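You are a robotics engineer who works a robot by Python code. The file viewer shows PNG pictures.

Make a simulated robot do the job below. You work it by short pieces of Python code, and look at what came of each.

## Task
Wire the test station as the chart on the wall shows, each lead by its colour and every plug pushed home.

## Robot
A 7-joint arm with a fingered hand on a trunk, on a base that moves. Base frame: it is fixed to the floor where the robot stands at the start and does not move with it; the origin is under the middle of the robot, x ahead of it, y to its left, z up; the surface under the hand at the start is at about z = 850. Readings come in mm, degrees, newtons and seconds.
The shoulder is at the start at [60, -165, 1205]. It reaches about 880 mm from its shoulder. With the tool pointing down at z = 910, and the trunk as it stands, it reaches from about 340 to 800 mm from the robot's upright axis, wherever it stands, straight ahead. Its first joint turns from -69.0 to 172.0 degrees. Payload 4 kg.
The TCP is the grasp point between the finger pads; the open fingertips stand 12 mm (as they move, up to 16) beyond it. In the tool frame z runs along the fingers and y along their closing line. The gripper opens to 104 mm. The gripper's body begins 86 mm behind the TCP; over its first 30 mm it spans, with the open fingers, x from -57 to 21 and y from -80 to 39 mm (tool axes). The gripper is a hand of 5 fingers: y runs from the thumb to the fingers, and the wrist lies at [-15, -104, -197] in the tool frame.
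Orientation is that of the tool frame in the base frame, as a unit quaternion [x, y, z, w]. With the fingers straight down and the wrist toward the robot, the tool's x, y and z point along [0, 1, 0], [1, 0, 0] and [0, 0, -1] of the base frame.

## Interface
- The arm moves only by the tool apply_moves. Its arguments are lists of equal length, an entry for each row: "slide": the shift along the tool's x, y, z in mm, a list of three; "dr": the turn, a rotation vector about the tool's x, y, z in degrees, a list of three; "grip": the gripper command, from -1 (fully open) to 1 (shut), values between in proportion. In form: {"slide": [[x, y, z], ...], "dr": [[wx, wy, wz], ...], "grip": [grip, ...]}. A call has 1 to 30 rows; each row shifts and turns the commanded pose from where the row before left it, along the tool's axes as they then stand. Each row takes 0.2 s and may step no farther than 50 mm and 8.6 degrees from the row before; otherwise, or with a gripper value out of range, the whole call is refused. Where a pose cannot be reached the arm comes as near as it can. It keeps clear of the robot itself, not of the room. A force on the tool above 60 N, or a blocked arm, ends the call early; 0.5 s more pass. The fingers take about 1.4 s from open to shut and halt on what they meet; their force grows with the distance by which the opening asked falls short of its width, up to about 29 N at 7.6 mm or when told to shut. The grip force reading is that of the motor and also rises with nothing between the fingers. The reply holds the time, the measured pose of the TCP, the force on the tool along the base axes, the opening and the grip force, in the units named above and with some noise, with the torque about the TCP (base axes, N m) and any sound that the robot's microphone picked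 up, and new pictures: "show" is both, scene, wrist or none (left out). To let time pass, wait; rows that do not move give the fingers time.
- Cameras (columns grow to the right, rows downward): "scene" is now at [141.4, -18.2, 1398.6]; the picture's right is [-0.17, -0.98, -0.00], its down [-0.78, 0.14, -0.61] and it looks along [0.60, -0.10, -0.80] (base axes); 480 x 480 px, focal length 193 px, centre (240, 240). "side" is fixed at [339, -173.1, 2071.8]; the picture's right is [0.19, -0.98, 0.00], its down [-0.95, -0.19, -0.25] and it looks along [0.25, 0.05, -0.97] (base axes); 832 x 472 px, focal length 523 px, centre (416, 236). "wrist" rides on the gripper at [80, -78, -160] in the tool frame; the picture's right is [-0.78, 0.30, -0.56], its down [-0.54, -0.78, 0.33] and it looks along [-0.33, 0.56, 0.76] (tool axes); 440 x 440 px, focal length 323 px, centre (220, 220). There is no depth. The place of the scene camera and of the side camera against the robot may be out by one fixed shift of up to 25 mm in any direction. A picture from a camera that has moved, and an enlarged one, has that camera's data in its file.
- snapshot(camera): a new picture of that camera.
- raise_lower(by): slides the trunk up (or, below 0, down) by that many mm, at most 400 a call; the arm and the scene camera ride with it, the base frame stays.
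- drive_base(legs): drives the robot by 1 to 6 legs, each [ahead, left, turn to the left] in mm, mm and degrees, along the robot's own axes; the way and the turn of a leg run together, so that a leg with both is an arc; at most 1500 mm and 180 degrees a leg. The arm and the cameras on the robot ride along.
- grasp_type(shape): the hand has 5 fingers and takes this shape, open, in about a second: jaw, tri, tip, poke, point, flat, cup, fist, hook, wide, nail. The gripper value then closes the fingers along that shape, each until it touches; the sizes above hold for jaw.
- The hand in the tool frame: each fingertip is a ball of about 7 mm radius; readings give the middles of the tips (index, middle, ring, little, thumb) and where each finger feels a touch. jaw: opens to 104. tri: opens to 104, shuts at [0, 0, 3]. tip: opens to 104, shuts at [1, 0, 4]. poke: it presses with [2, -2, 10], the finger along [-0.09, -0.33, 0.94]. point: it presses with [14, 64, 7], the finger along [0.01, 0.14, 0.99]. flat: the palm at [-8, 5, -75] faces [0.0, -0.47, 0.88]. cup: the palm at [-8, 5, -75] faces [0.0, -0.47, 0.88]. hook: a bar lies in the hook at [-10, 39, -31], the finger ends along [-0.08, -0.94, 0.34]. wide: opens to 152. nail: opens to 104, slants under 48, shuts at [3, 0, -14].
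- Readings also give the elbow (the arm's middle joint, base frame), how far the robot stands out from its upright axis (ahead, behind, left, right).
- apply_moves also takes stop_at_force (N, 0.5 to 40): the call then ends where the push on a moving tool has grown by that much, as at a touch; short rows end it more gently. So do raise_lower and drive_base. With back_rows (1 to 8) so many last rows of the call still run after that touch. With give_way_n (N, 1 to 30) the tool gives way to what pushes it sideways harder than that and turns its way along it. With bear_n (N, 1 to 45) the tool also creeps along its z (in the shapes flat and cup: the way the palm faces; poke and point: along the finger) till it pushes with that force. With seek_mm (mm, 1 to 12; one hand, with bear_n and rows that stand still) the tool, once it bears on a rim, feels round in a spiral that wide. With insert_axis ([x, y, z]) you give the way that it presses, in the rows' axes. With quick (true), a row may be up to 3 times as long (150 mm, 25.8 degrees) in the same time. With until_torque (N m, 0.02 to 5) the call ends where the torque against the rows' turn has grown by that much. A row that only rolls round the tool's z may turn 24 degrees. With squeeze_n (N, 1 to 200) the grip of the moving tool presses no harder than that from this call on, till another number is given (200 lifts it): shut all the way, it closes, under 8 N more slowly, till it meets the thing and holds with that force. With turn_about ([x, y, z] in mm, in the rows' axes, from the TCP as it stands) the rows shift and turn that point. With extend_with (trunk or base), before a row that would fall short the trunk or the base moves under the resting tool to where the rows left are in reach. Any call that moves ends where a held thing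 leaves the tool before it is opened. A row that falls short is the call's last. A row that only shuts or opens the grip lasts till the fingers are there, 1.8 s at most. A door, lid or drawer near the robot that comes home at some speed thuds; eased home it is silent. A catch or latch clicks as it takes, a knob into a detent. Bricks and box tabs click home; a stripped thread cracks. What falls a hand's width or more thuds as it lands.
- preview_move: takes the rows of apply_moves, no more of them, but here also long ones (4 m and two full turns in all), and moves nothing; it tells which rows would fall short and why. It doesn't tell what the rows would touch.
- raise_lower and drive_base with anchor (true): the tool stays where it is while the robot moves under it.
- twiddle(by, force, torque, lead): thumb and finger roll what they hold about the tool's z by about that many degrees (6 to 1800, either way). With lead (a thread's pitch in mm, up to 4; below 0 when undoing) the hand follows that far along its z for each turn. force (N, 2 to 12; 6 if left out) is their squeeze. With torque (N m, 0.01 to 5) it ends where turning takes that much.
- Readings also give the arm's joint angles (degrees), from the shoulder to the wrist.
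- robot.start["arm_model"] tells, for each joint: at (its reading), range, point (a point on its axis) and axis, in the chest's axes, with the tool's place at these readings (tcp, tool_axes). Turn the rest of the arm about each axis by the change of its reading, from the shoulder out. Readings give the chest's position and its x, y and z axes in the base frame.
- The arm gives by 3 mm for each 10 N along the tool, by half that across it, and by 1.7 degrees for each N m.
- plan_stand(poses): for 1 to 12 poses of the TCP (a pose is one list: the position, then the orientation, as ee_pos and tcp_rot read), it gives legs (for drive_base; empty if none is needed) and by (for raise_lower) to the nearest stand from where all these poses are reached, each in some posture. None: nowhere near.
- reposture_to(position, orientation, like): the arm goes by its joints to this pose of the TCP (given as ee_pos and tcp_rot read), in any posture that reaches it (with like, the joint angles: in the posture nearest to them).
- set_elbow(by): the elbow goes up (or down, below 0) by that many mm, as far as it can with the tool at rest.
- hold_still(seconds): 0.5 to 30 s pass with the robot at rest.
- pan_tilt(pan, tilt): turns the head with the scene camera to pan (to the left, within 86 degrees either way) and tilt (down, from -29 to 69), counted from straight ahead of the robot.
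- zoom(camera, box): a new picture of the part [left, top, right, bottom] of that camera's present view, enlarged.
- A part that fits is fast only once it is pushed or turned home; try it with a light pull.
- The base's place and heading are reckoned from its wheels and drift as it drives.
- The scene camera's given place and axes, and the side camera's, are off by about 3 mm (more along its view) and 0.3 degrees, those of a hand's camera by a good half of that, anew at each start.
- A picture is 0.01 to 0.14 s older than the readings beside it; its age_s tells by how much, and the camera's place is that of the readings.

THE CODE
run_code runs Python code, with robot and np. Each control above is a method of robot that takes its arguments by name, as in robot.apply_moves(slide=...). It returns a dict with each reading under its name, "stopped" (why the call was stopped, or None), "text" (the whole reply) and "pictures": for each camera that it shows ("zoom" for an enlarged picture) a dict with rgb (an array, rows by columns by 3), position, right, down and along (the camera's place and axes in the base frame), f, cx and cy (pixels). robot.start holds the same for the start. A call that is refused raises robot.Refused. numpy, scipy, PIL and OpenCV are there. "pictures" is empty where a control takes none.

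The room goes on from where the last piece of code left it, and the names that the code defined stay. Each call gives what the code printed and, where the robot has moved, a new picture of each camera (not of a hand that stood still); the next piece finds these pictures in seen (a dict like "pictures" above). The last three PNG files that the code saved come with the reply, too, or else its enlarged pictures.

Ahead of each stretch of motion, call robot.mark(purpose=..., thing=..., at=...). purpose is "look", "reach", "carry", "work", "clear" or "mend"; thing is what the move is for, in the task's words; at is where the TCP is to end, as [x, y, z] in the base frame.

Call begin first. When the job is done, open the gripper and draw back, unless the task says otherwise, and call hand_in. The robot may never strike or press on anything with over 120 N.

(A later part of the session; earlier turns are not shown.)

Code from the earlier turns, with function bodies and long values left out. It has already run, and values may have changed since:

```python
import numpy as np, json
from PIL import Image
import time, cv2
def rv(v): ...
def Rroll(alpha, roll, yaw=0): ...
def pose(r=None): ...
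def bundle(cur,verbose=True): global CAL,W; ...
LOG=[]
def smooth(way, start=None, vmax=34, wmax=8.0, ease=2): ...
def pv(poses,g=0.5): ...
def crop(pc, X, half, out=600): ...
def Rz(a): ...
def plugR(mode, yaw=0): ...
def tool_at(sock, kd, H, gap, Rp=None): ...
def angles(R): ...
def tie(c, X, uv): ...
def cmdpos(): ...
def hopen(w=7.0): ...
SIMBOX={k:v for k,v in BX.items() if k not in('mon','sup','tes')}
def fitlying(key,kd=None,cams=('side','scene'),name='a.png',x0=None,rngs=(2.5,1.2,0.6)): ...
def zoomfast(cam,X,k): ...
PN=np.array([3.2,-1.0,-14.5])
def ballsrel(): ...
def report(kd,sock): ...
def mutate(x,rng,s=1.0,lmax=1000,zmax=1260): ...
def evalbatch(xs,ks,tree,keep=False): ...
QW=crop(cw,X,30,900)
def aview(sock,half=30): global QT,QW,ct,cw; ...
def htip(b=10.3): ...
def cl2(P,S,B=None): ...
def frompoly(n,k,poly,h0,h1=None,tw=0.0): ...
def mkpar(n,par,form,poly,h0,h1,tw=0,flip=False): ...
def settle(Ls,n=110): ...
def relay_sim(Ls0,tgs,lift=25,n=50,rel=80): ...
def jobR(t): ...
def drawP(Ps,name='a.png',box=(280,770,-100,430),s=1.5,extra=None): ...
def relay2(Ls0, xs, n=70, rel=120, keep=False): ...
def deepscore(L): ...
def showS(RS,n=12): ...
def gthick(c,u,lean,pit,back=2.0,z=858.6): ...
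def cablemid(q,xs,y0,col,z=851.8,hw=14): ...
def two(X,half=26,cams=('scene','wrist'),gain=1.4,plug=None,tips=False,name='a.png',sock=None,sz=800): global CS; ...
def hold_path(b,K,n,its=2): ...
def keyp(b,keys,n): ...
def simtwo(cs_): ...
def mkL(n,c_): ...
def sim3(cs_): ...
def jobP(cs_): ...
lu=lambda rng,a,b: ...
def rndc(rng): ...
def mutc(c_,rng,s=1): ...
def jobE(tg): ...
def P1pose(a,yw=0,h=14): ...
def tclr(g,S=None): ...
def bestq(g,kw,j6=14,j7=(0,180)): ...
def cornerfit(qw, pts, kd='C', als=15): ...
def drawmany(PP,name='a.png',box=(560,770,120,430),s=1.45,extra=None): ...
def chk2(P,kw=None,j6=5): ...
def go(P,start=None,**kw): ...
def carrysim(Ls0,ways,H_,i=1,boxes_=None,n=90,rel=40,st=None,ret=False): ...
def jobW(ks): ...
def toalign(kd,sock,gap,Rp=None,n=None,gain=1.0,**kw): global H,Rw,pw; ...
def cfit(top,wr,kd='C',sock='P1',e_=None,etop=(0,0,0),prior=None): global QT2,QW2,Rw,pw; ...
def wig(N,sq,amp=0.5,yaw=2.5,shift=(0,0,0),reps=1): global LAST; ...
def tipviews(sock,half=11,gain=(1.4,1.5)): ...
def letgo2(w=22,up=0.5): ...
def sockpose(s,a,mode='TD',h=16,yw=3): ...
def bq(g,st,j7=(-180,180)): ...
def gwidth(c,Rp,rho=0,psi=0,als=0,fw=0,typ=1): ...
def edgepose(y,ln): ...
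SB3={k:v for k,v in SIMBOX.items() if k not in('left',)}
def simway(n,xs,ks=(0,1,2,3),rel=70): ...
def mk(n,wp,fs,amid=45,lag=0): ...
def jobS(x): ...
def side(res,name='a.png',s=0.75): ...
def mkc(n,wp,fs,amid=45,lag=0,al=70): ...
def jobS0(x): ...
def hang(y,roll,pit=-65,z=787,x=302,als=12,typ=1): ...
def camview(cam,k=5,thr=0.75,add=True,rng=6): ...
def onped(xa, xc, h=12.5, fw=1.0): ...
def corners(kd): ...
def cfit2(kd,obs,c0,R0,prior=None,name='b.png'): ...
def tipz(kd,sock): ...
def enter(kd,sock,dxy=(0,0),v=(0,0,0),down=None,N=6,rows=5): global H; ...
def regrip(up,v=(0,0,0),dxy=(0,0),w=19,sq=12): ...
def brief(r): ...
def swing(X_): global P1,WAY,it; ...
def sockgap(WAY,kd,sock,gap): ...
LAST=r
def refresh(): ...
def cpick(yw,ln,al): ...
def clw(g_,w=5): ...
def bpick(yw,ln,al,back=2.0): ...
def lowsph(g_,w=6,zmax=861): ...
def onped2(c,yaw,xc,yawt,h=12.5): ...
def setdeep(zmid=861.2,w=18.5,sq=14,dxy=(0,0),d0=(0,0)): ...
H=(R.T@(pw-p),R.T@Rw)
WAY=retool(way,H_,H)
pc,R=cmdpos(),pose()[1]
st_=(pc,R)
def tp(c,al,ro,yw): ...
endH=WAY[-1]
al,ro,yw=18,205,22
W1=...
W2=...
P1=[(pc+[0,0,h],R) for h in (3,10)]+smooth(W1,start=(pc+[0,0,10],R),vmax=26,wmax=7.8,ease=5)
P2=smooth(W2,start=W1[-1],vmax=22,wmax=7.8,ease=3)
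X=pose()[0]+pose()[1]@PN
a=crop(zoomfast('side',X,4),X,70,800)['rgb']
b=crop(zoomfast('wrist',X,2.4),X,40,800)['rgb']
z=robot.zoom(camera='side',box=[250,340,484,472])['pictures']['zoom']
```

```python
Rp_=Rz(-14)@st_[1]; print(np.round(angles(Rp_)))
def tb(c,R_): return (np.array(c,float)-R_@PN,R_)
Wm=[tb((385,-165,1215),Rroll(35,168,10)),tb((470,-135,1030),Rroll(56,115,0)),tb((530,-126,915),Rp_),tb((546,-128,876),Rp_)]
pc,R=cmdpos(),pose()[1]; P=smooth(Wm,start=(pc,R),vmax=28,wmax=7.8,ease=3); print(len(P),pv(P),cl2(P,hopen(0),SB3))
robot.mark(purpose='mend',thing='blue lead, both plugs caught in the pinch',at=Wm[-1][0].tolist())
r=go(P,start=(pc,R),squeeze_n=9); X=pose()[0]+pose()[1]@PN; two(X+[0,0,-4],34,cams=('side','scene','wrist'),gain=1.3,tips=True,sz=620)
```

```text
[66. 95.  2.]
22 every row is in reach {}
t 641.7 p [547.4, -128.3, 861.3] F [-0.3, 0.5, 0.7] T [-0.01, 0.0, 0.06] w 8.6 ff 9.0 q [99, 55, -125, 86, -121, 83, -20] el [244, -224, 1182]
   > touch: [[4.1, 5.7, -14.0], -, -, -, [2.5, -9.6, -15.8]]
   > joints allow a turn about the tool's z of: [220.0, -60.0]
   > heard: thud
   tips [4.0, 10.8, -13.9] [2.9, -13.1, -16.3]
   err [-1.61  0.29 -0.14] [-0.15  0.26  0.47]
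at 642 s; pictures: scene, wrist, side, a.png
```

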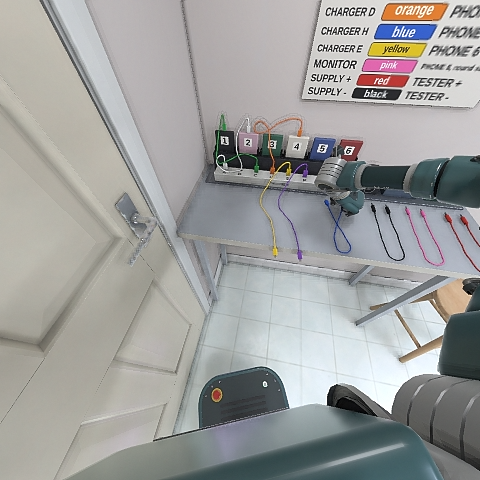

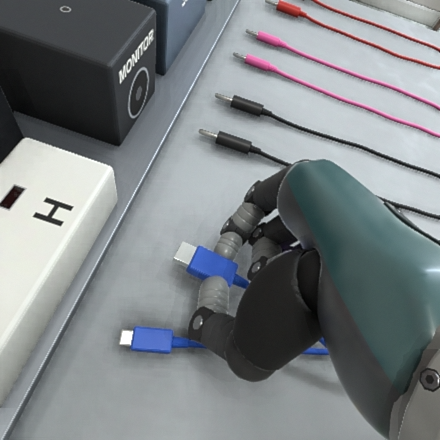

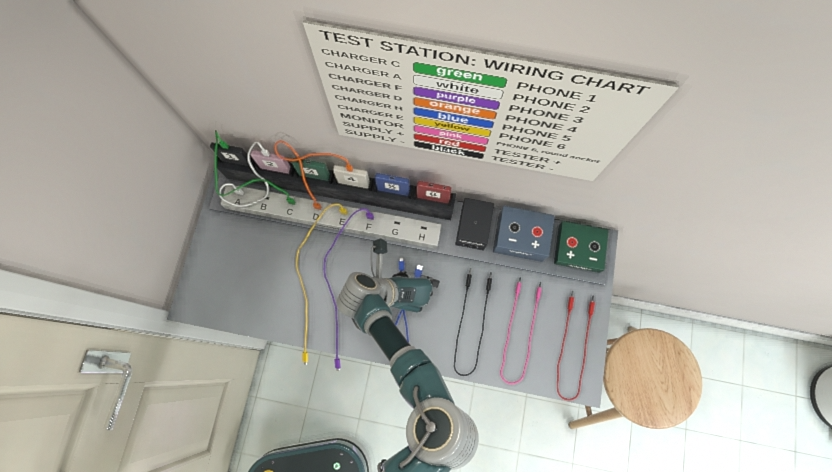

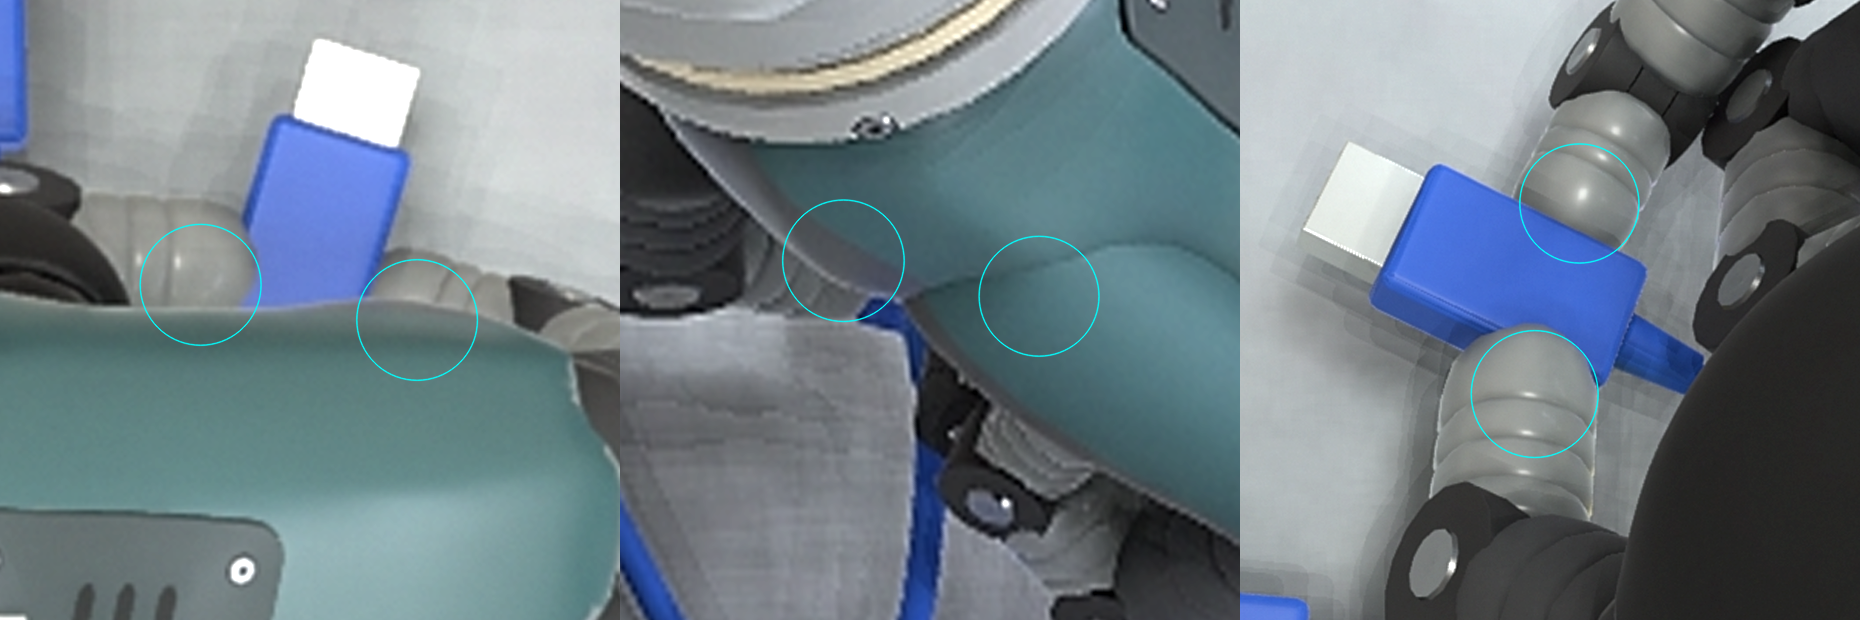

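```python
two(X+[0,0,0],30,cams=('side','wrist'),gain=1.3,tips=False,sz=800)
z=robot.zoom(camera='scene',box=[305,185,385,265])['pictures']['zoom']; Image.fromarray(z['rgb']).resize((900,900),Image.LANCZOS).save('b.png')
```

```text
at 642 s; pictures: a.png, b.png
```

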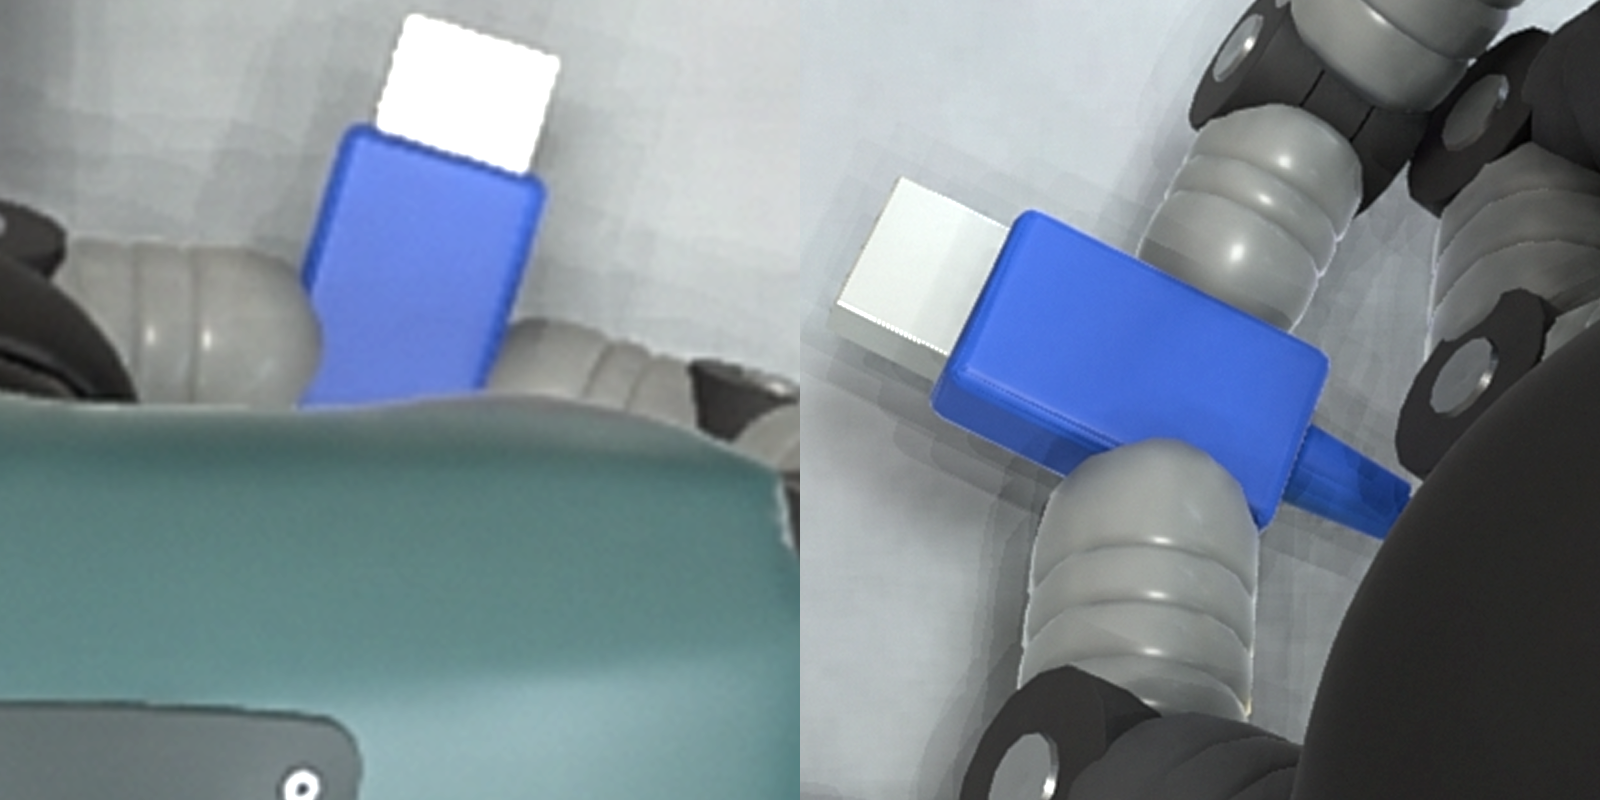

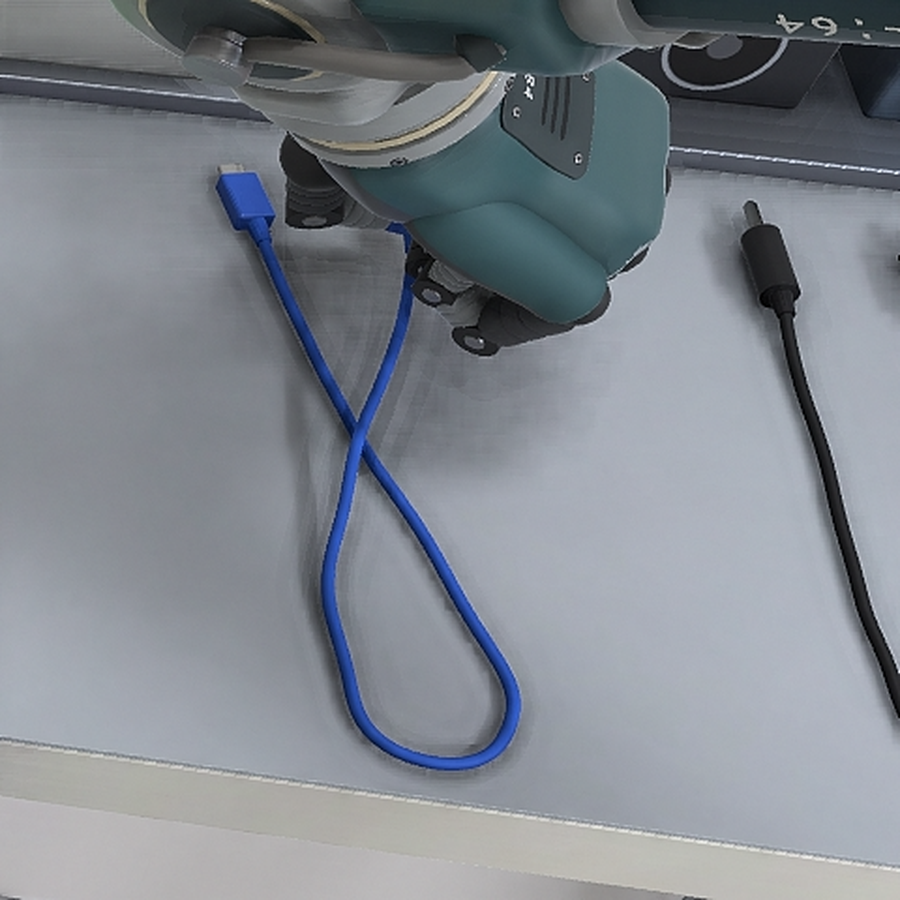

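```python
pw,Rw=cfit2('A',dict(side=dict(trf=(408,14),tlf=(559,59),frf=(352,128),flf=(543,183)),wrist=dict(tlf=(103,179),trf=(38,301),trb=(35,328),flf=(228,212),frf=(150,365),frb=(134,405),rlf=(526,357),rrf=(466,522))),X+Rz(-8)@[4,0,0],Rz(-8),prior=[3,3,3,10,10,10])
print(ballsrel()); xc=fitlying('blueC',cams=('side','scene'),name='a.png',x0=[566,-86,8],rngs=(5,2.5,1.2,0.6))
```

```text
fit [ 1.47  2.07  2.17  7.71 -6.82  2.76] res [-0.2  1.1 -0.7  1.7 -0.   0.   0.7  1.8 -1.3 -0.9 -0.7 -0.6 -3.8 -0.3 -0.4 -2.   0.2  0.6 -2.6  2.   1.1  0.1  0.7  0.1  0.5  0.7  0.7  0.8 -0.7  0.3]
c [ 549.88 -126.18  878.04] [-6.  6.  8.] in tool [  8.97  -2.75 -14.24]
[[ -3.76 -13.94  -0.37]
 [ -7.05   9.87  -0.99]]
blueC [568.92 -84.24  12.97] was [566. -86.   8.] fit 0.91
at 642 s; pictures: b.png, a.png
```

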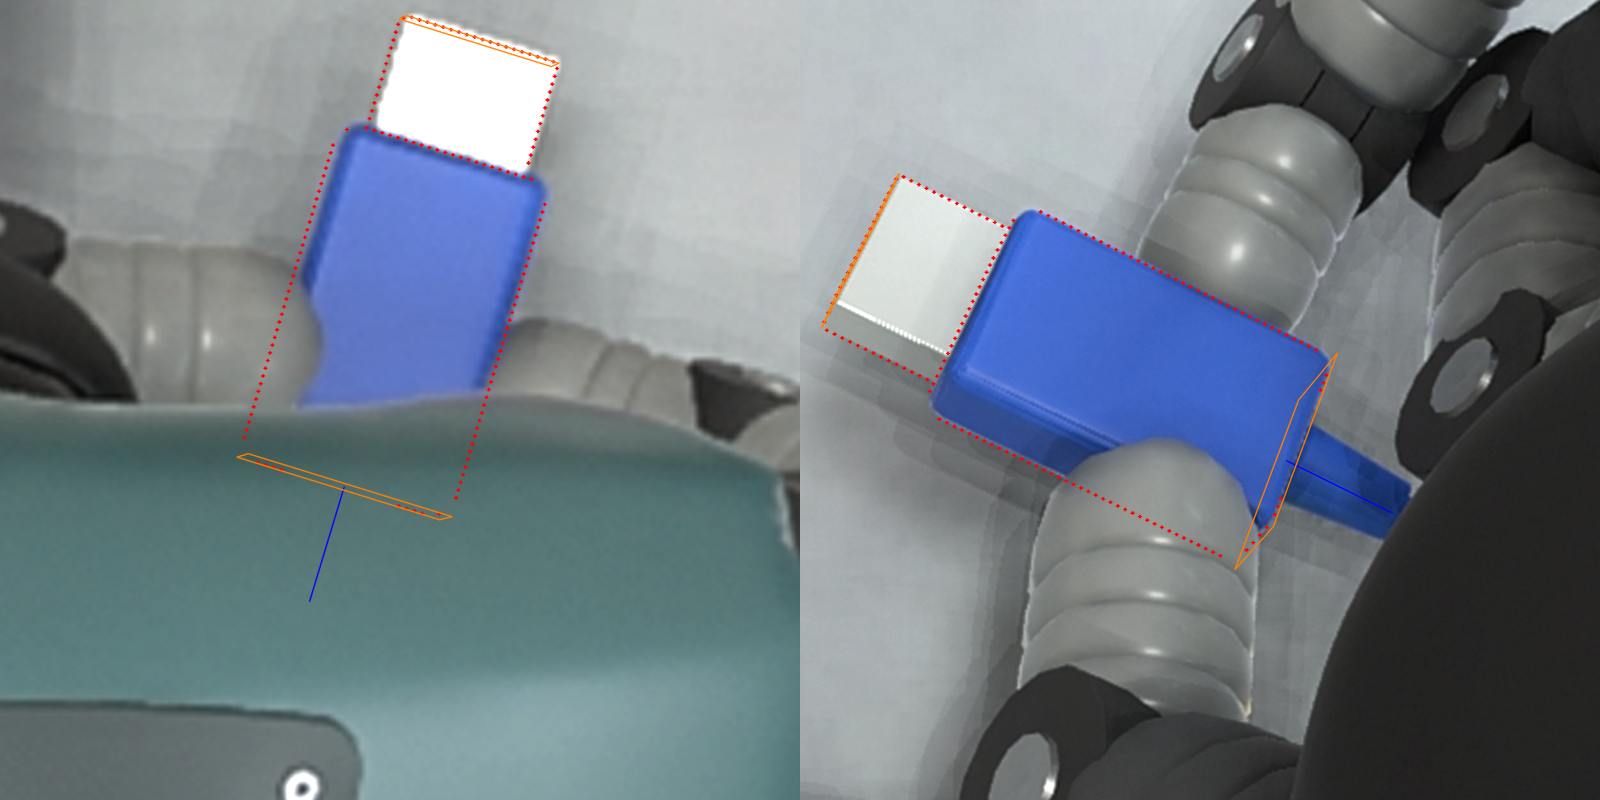

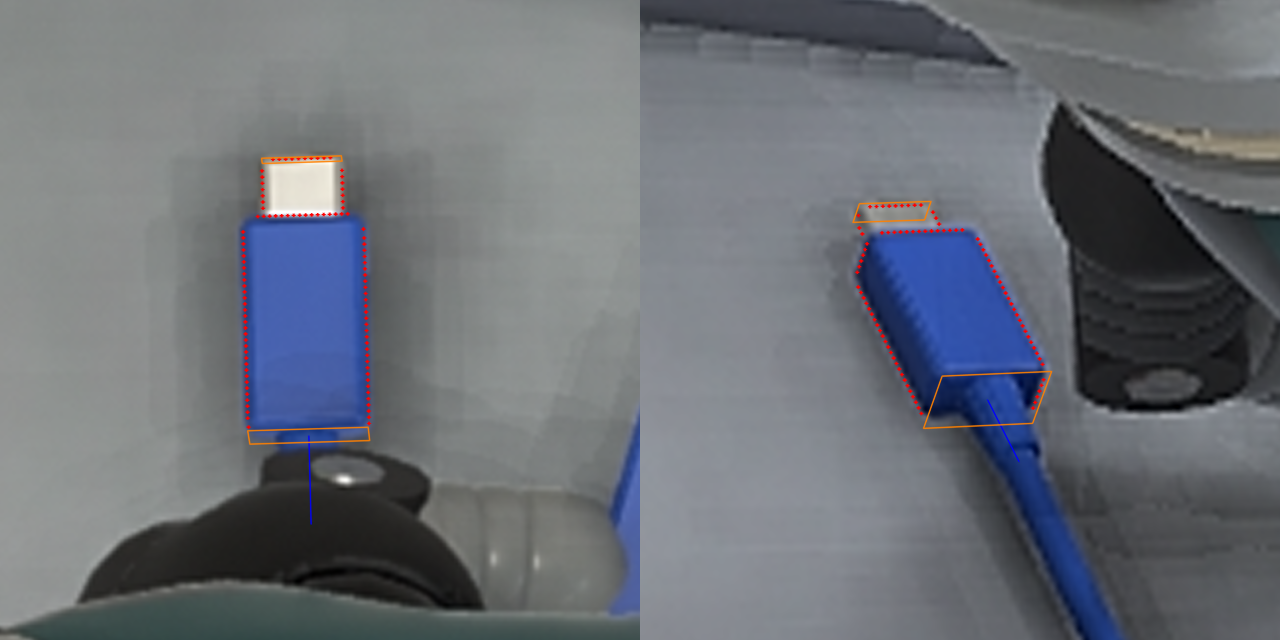

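```python
refresh(); p,R=pose(); H=(R.T@(pw-p),R.T@Rw); pc=cmdpos(); endH=tool_at(W['H'],'A',H,8.0); print(np.round(angles(endH[1])),endH[0])
al,ro,yw=18,205,22
W1=[tp((520,-135,950),62,102,2),tp((440,-160,1110),42,150,10),tp((330,-176,1270),22,196,20),tp((303,-178,1312),al,ro,yw)]
W2=[tp((292,-188,1160),al+2,ro,yw*0.6),tp((470,-182,1070),24,230,0),tp((610,-140,1005),22,255,-2),(endH[0]+[0,0,14],endH[1]),endH]
P1=smooth(W1,start=(pc,R),vmax=24,wmax=7.8,ease=5); P2=smooth(W2,start=W1[-1],vmax=22,wmax=7.8,ease=3)
print(len(P1),pv(P1+P2),cl2(P1+P2,hopen(0),SB3))
robot.mark(purpose='carry',thing='blue lead, big plug to charger H',at=endH[0].tolist())
if pv(P1+P2).startswith('every'): r=go(P1,start=(pc,R),squeeze_n=13)
```

```text
pose moved [0.6 0.2 0.2]
[ 18. -94.   5.] [ 673.95 -115.39  928.1 ]
27 every row is in reach {}
t 648.3 p [310.8, -165.8, 1308.1] F [0.5, -0.5, -0.4] T [-0.02, 0.02, 0.01] w 8.2 ff 13.0 q [140, 90, -73, 107, -65, 112, 45] el [87, -360, 1180]
   > touch: [[3.3, 6.1, -13.5], -, -, -, [3.2, -10.2, -14.6]]
   > joints allow a turn about the tool's z of: [140.0, -10.0]
   tips [2.8, 10.9, -14.2] [2.1, -12.5, -14.5]
   err [-1.91 -1.08 -0.67] [ 0.21 -0.3  -0.25]
at 649 s; pictures: scene, wrist, side
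```

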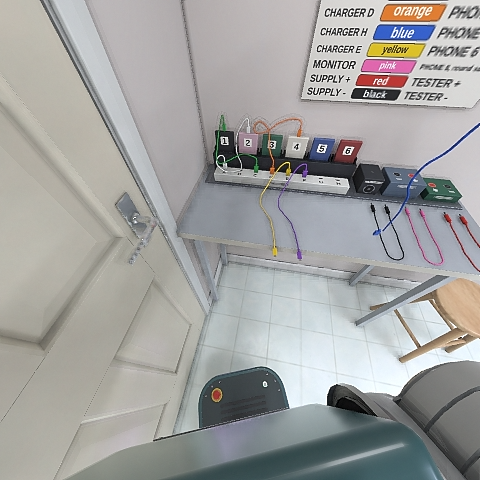

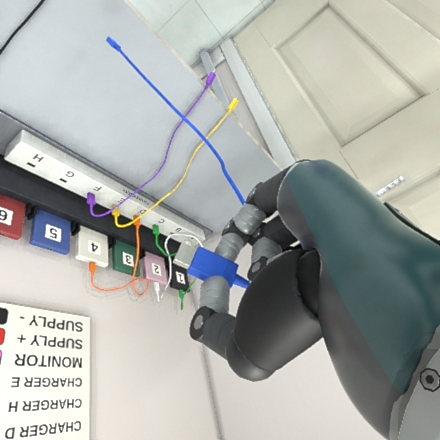

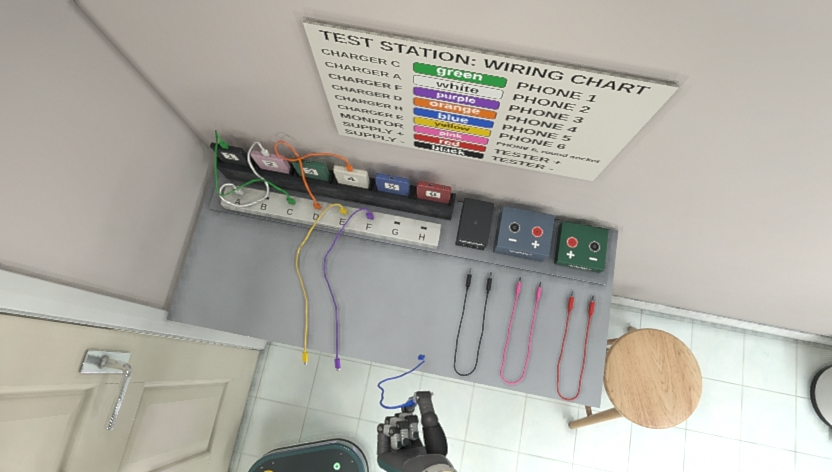

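```python
r=robot.hold_still(seconds=2.5); LAST=r; LOG.append(r); out=[]
for i in range(4):
    s=robot.snapshot(camera='side')['pictures']['side']; out.append(cv2.resize(s['rgb'][330:440,340:460],None,fx=4,fy=4,interpolation=cv2.INTER_CUBIC))
Image.fromarray(np.hstack(out)).save('a.png'); print(LAST['gripper_width'])
```

```text
8.4
at 658 s; pictures: scene, wrist, side, a.png
```

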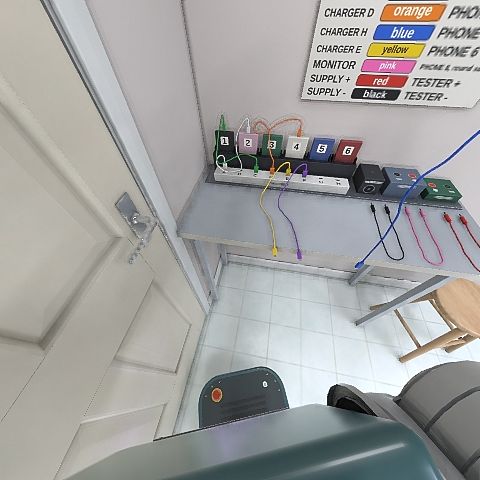

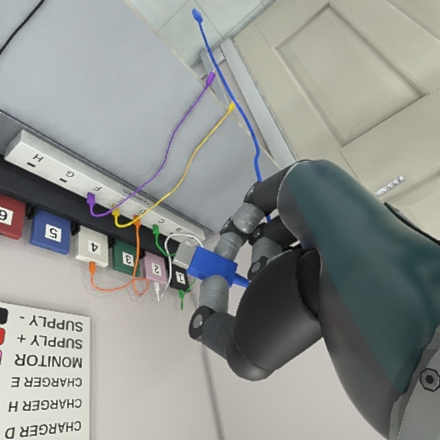

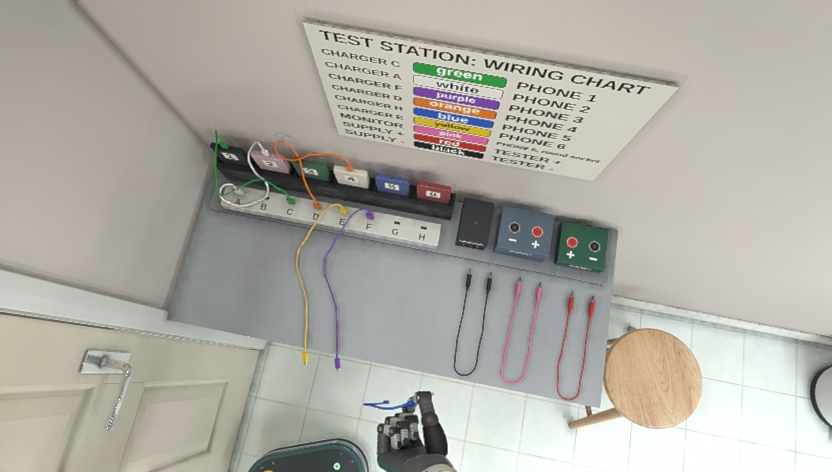

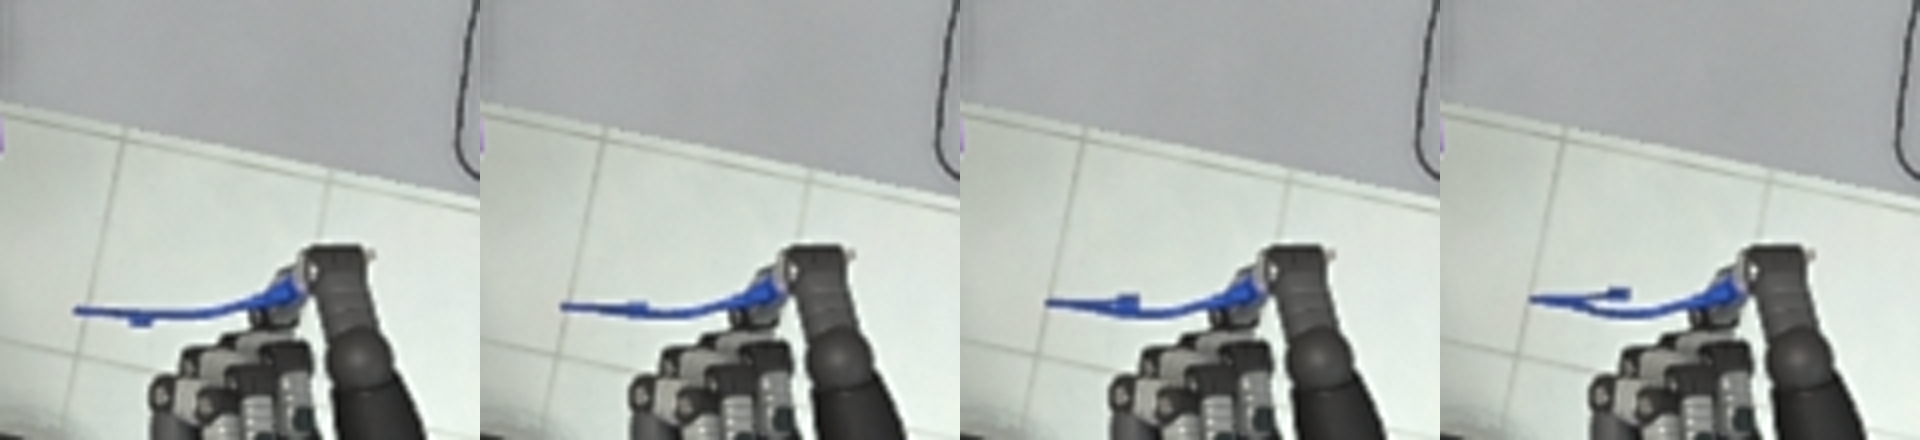

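```python
pc,R=cmdpos(),pose()[1]; P2=smooth(W2,start=(pc,R),vmax=22,wmax=7.8,ease=3)
r=go(P2,start=(pc,R)); refresh(); p,R=pose(); pw,Rw=p+R@H[0],R@H[1]; report('A','H'); aview('H',36)
```

```text
t 667.4 p [673.9, -118.2, 927.1] F [-0.7, -0.7, -0.3] T [-0.01, 0.06, 0.0] w 8.1 ff 13.5 q [70, 67, -88, 60, -2, 29, 2] el [194, -283, 1110]
   > touch: [[2.2, 6.8, -14.4], -, -, -, [2.1, -8.8, -15.7]]
   > joints allow a turn about the tool's z of: [360.0, -190.0]
   tips [2.9, 11.0, -14.2] [2.2, -12.2, -15.3]
   err [-0.05 -2.81 -1.  ] [-0.08  0.46 -0.36]
pose moved [-0.1  1.6  0.6]
tip-sock [-0.41 -1.15  7.78] tilt [-0.08  0.46 -0.36] in tool [  8.39  -2.54 -14.3 ]
at 670 s; pictures: scene, wrist, side, a.png
```

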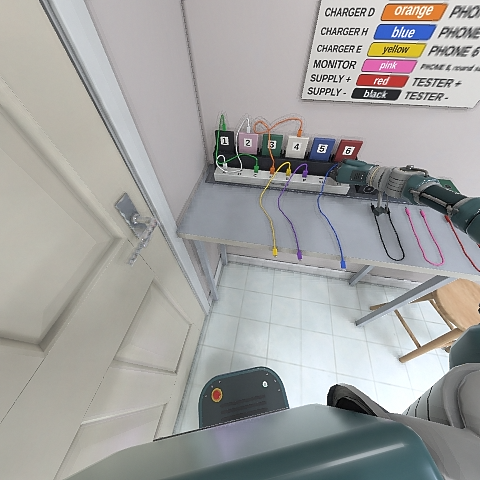

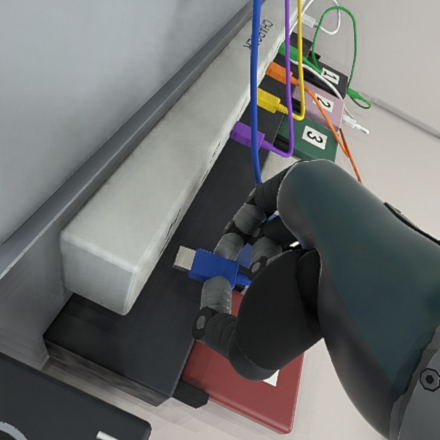

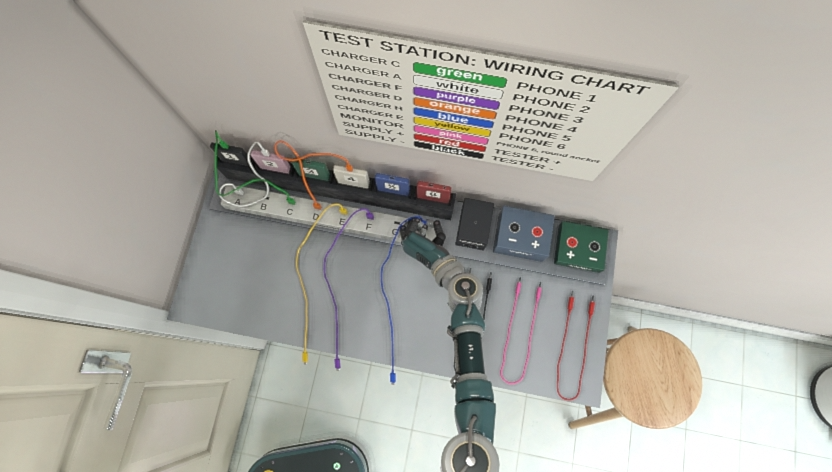

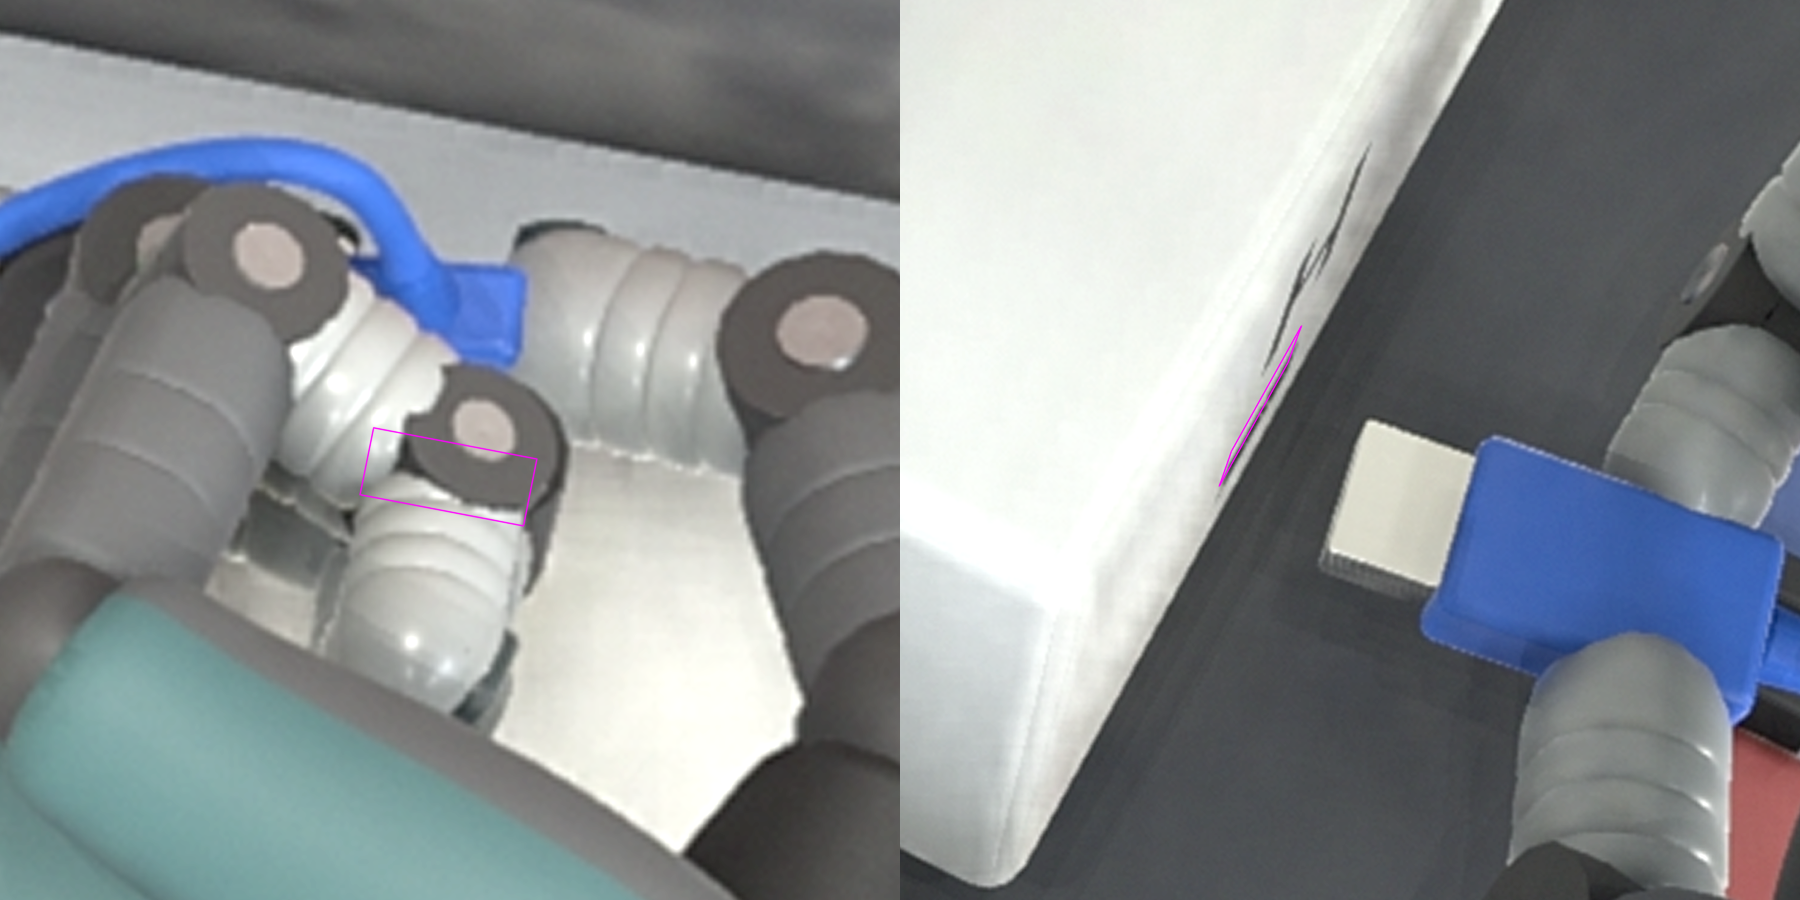

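```python
_,e=tie(QW,W['H'],(361,412)); print(e)
cfit(dict(rrb=(522,272),rrf=(512,353)),dict(tlf=(469,422),trf=(429,550),trb=(421,570),flf=(590,439),frf=(540,600),frb=(523,630),rlf=(881,542),rrf=(848,712)),'A','H',prior=[4,4,4,10,10,6])
```

```text
[-0.26  0.38 -0.26]
fit [ 1.76  1.91  0.9  -8.8  -0.29  4.9 ] res [ 1.8 -2.   1.6  0.4  0.2  1.4  0.8 -0.2  0.5 -0.6 -0.6 -1.5  0.4  0.2 -0.6  1.1  0.3 -2.3 -0.4 -2.7  0.4  0.5  0.2 -0.9 -0.   0.8]
tip-sock [ 1.6  -2.61  8.95] tilt [-8.89  0.14  4.51] in tool [  6.82  -0.88 -12.77]
at 670 s; pictures: a.png
```

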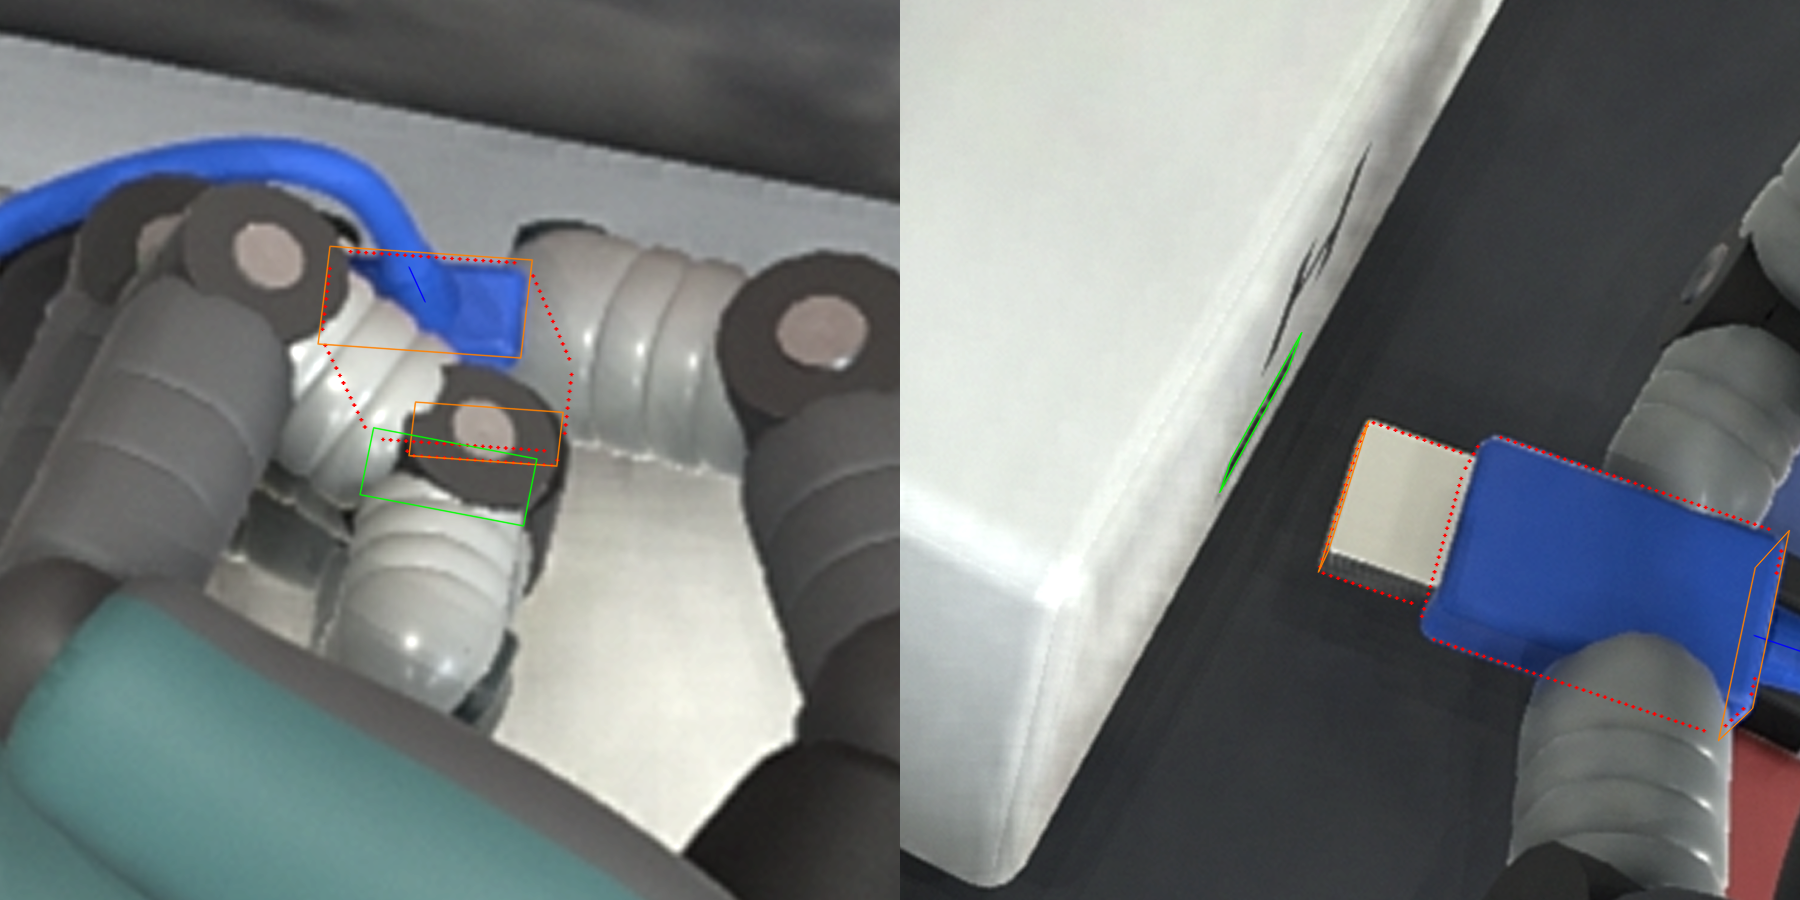

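```python
pw=pw+[-0.45,0.1,0]
robot.mark(purpose='work',thing='blue big plug into charger H',at=(pose()[0]-[0,0,20]).tolist())
toalign('A','H',2.5,Rp=rv([0,np.radians(1.0),0])@plugR('')); aview('H',26); refresh()
```

```text
t 672.0 p [672.3, -119.7, 920.8] F [-0.1, 0.4, -0.9] T [-0.02, 0.03, 0.0] w 8.1 ff 12.8 q [62, 67, -80, 60, 9, 27, -3] el [193, -282, 1094]
   > touch: [[3.1, 6.9, -14.3], -, -, -, [1.8, -8.8, -15.0]]
   > joints allow a turn about the tool's z of: [360.0, -200.0]
   tips [2.9, 11.0, -14.2] [2.2, -12.2, -15.3]
   err [-0.61 -0.18 -0.1 ] [-0.06 -0.08  0.19]
tip-sock [-0.91 -0.74  1.69] tilt [-0.07  0.92  0.19] in tool [  6.95  -0.73 -13.19]
pose moved [ 1.5  1.4 -0.3]
at 675 s; pictures: scene, wrist, side, a.png
```

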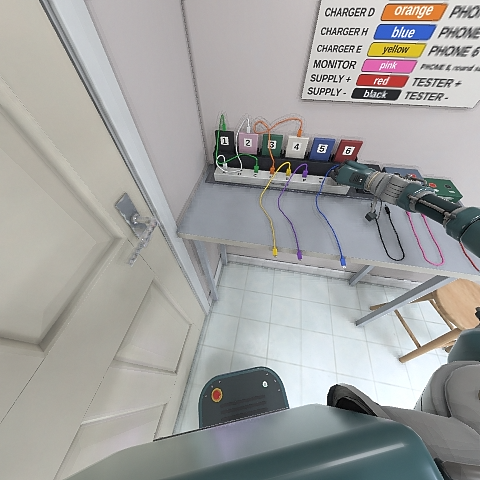

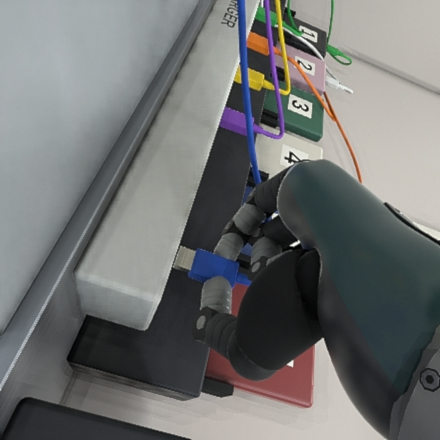

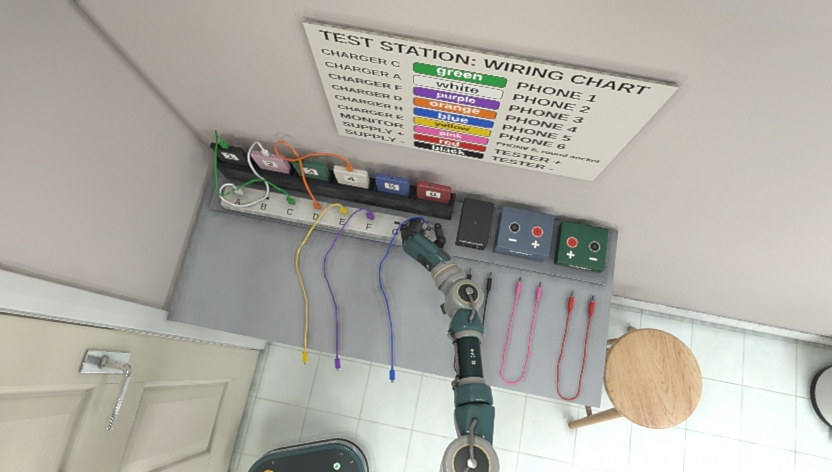

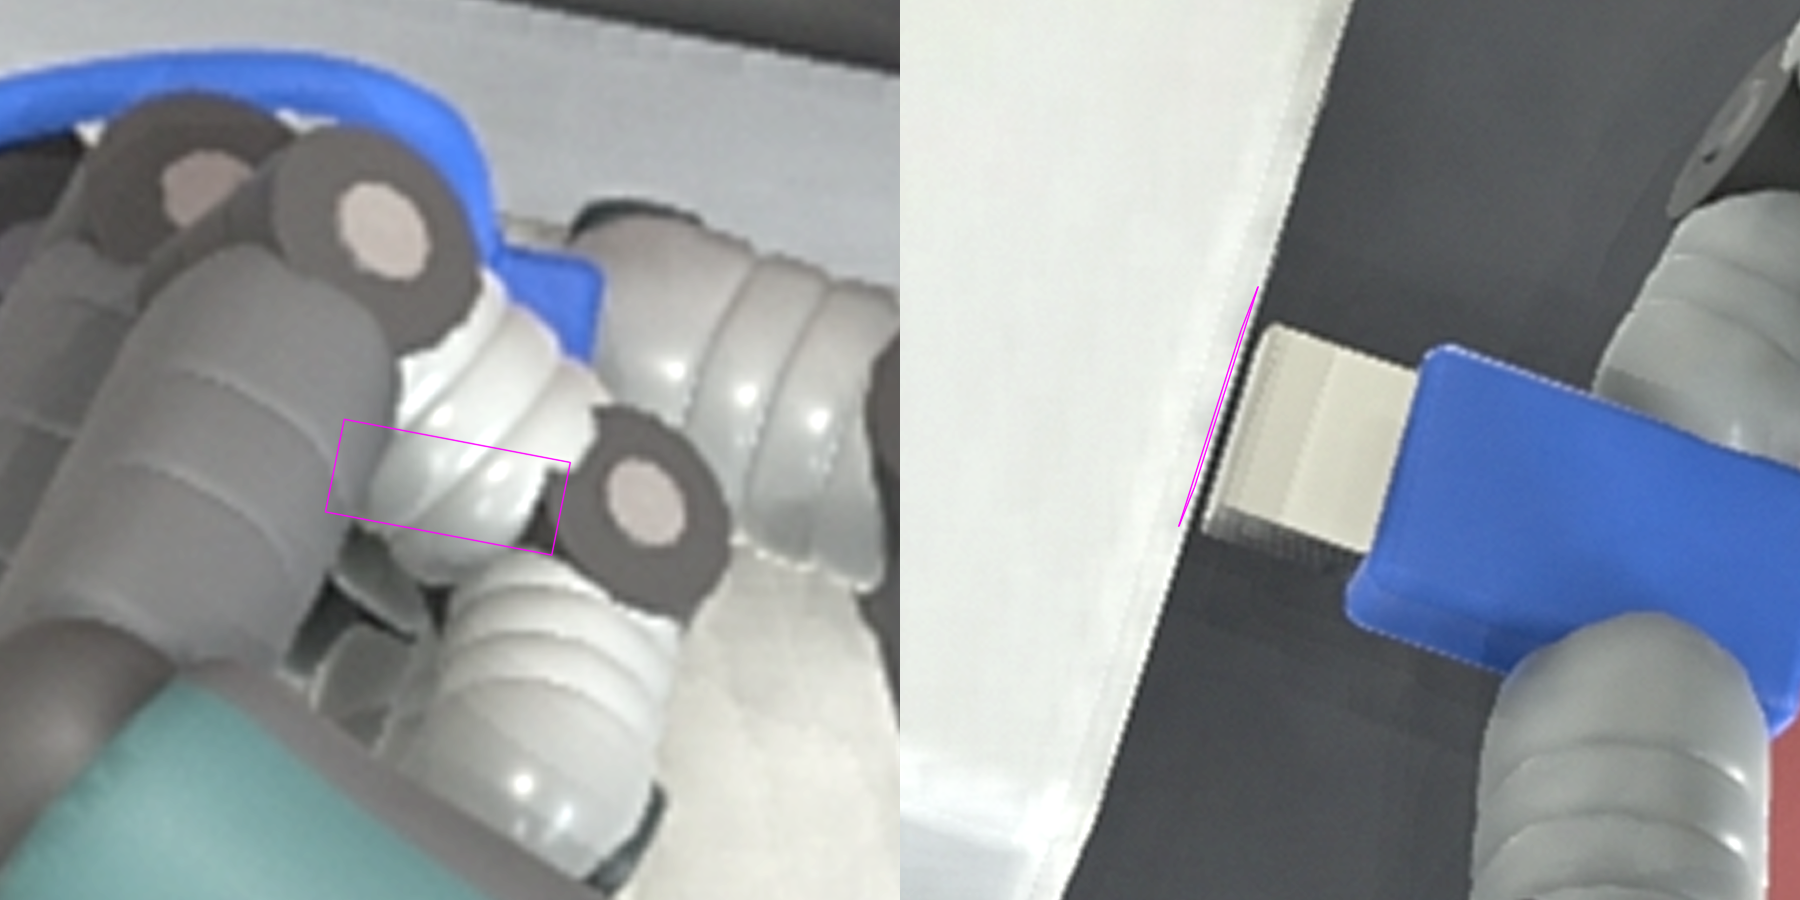

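```python
cfit(dict(rrb=(599,267)),dict(tlf=(374,325),trf=(315,508),trb=(304,531),flf=(546,346),frf=(470,570),frb=(448,612)),'A','H',prior=[3,3,3,1.5,1.5,1.5])
```

```text
fit [ 1.25  0.79 -0.49 -0.19 -1.1   1.45] res [ 0.4 -0.  -0.5  1.7  1.4 -1.8  1.6 -1.2 -3.2 -2.   0.3  0.8 -0.5  1.1  0.4  0.3 -0.2 -0.1 -0.7  1. ]
tip-sock [ 0.76 -0.02  1.19] tilt [-0.27 -0.19  1.64] in tool [  7.16  -1.38 -13.43]
at 675 s; pictures: a.png
```

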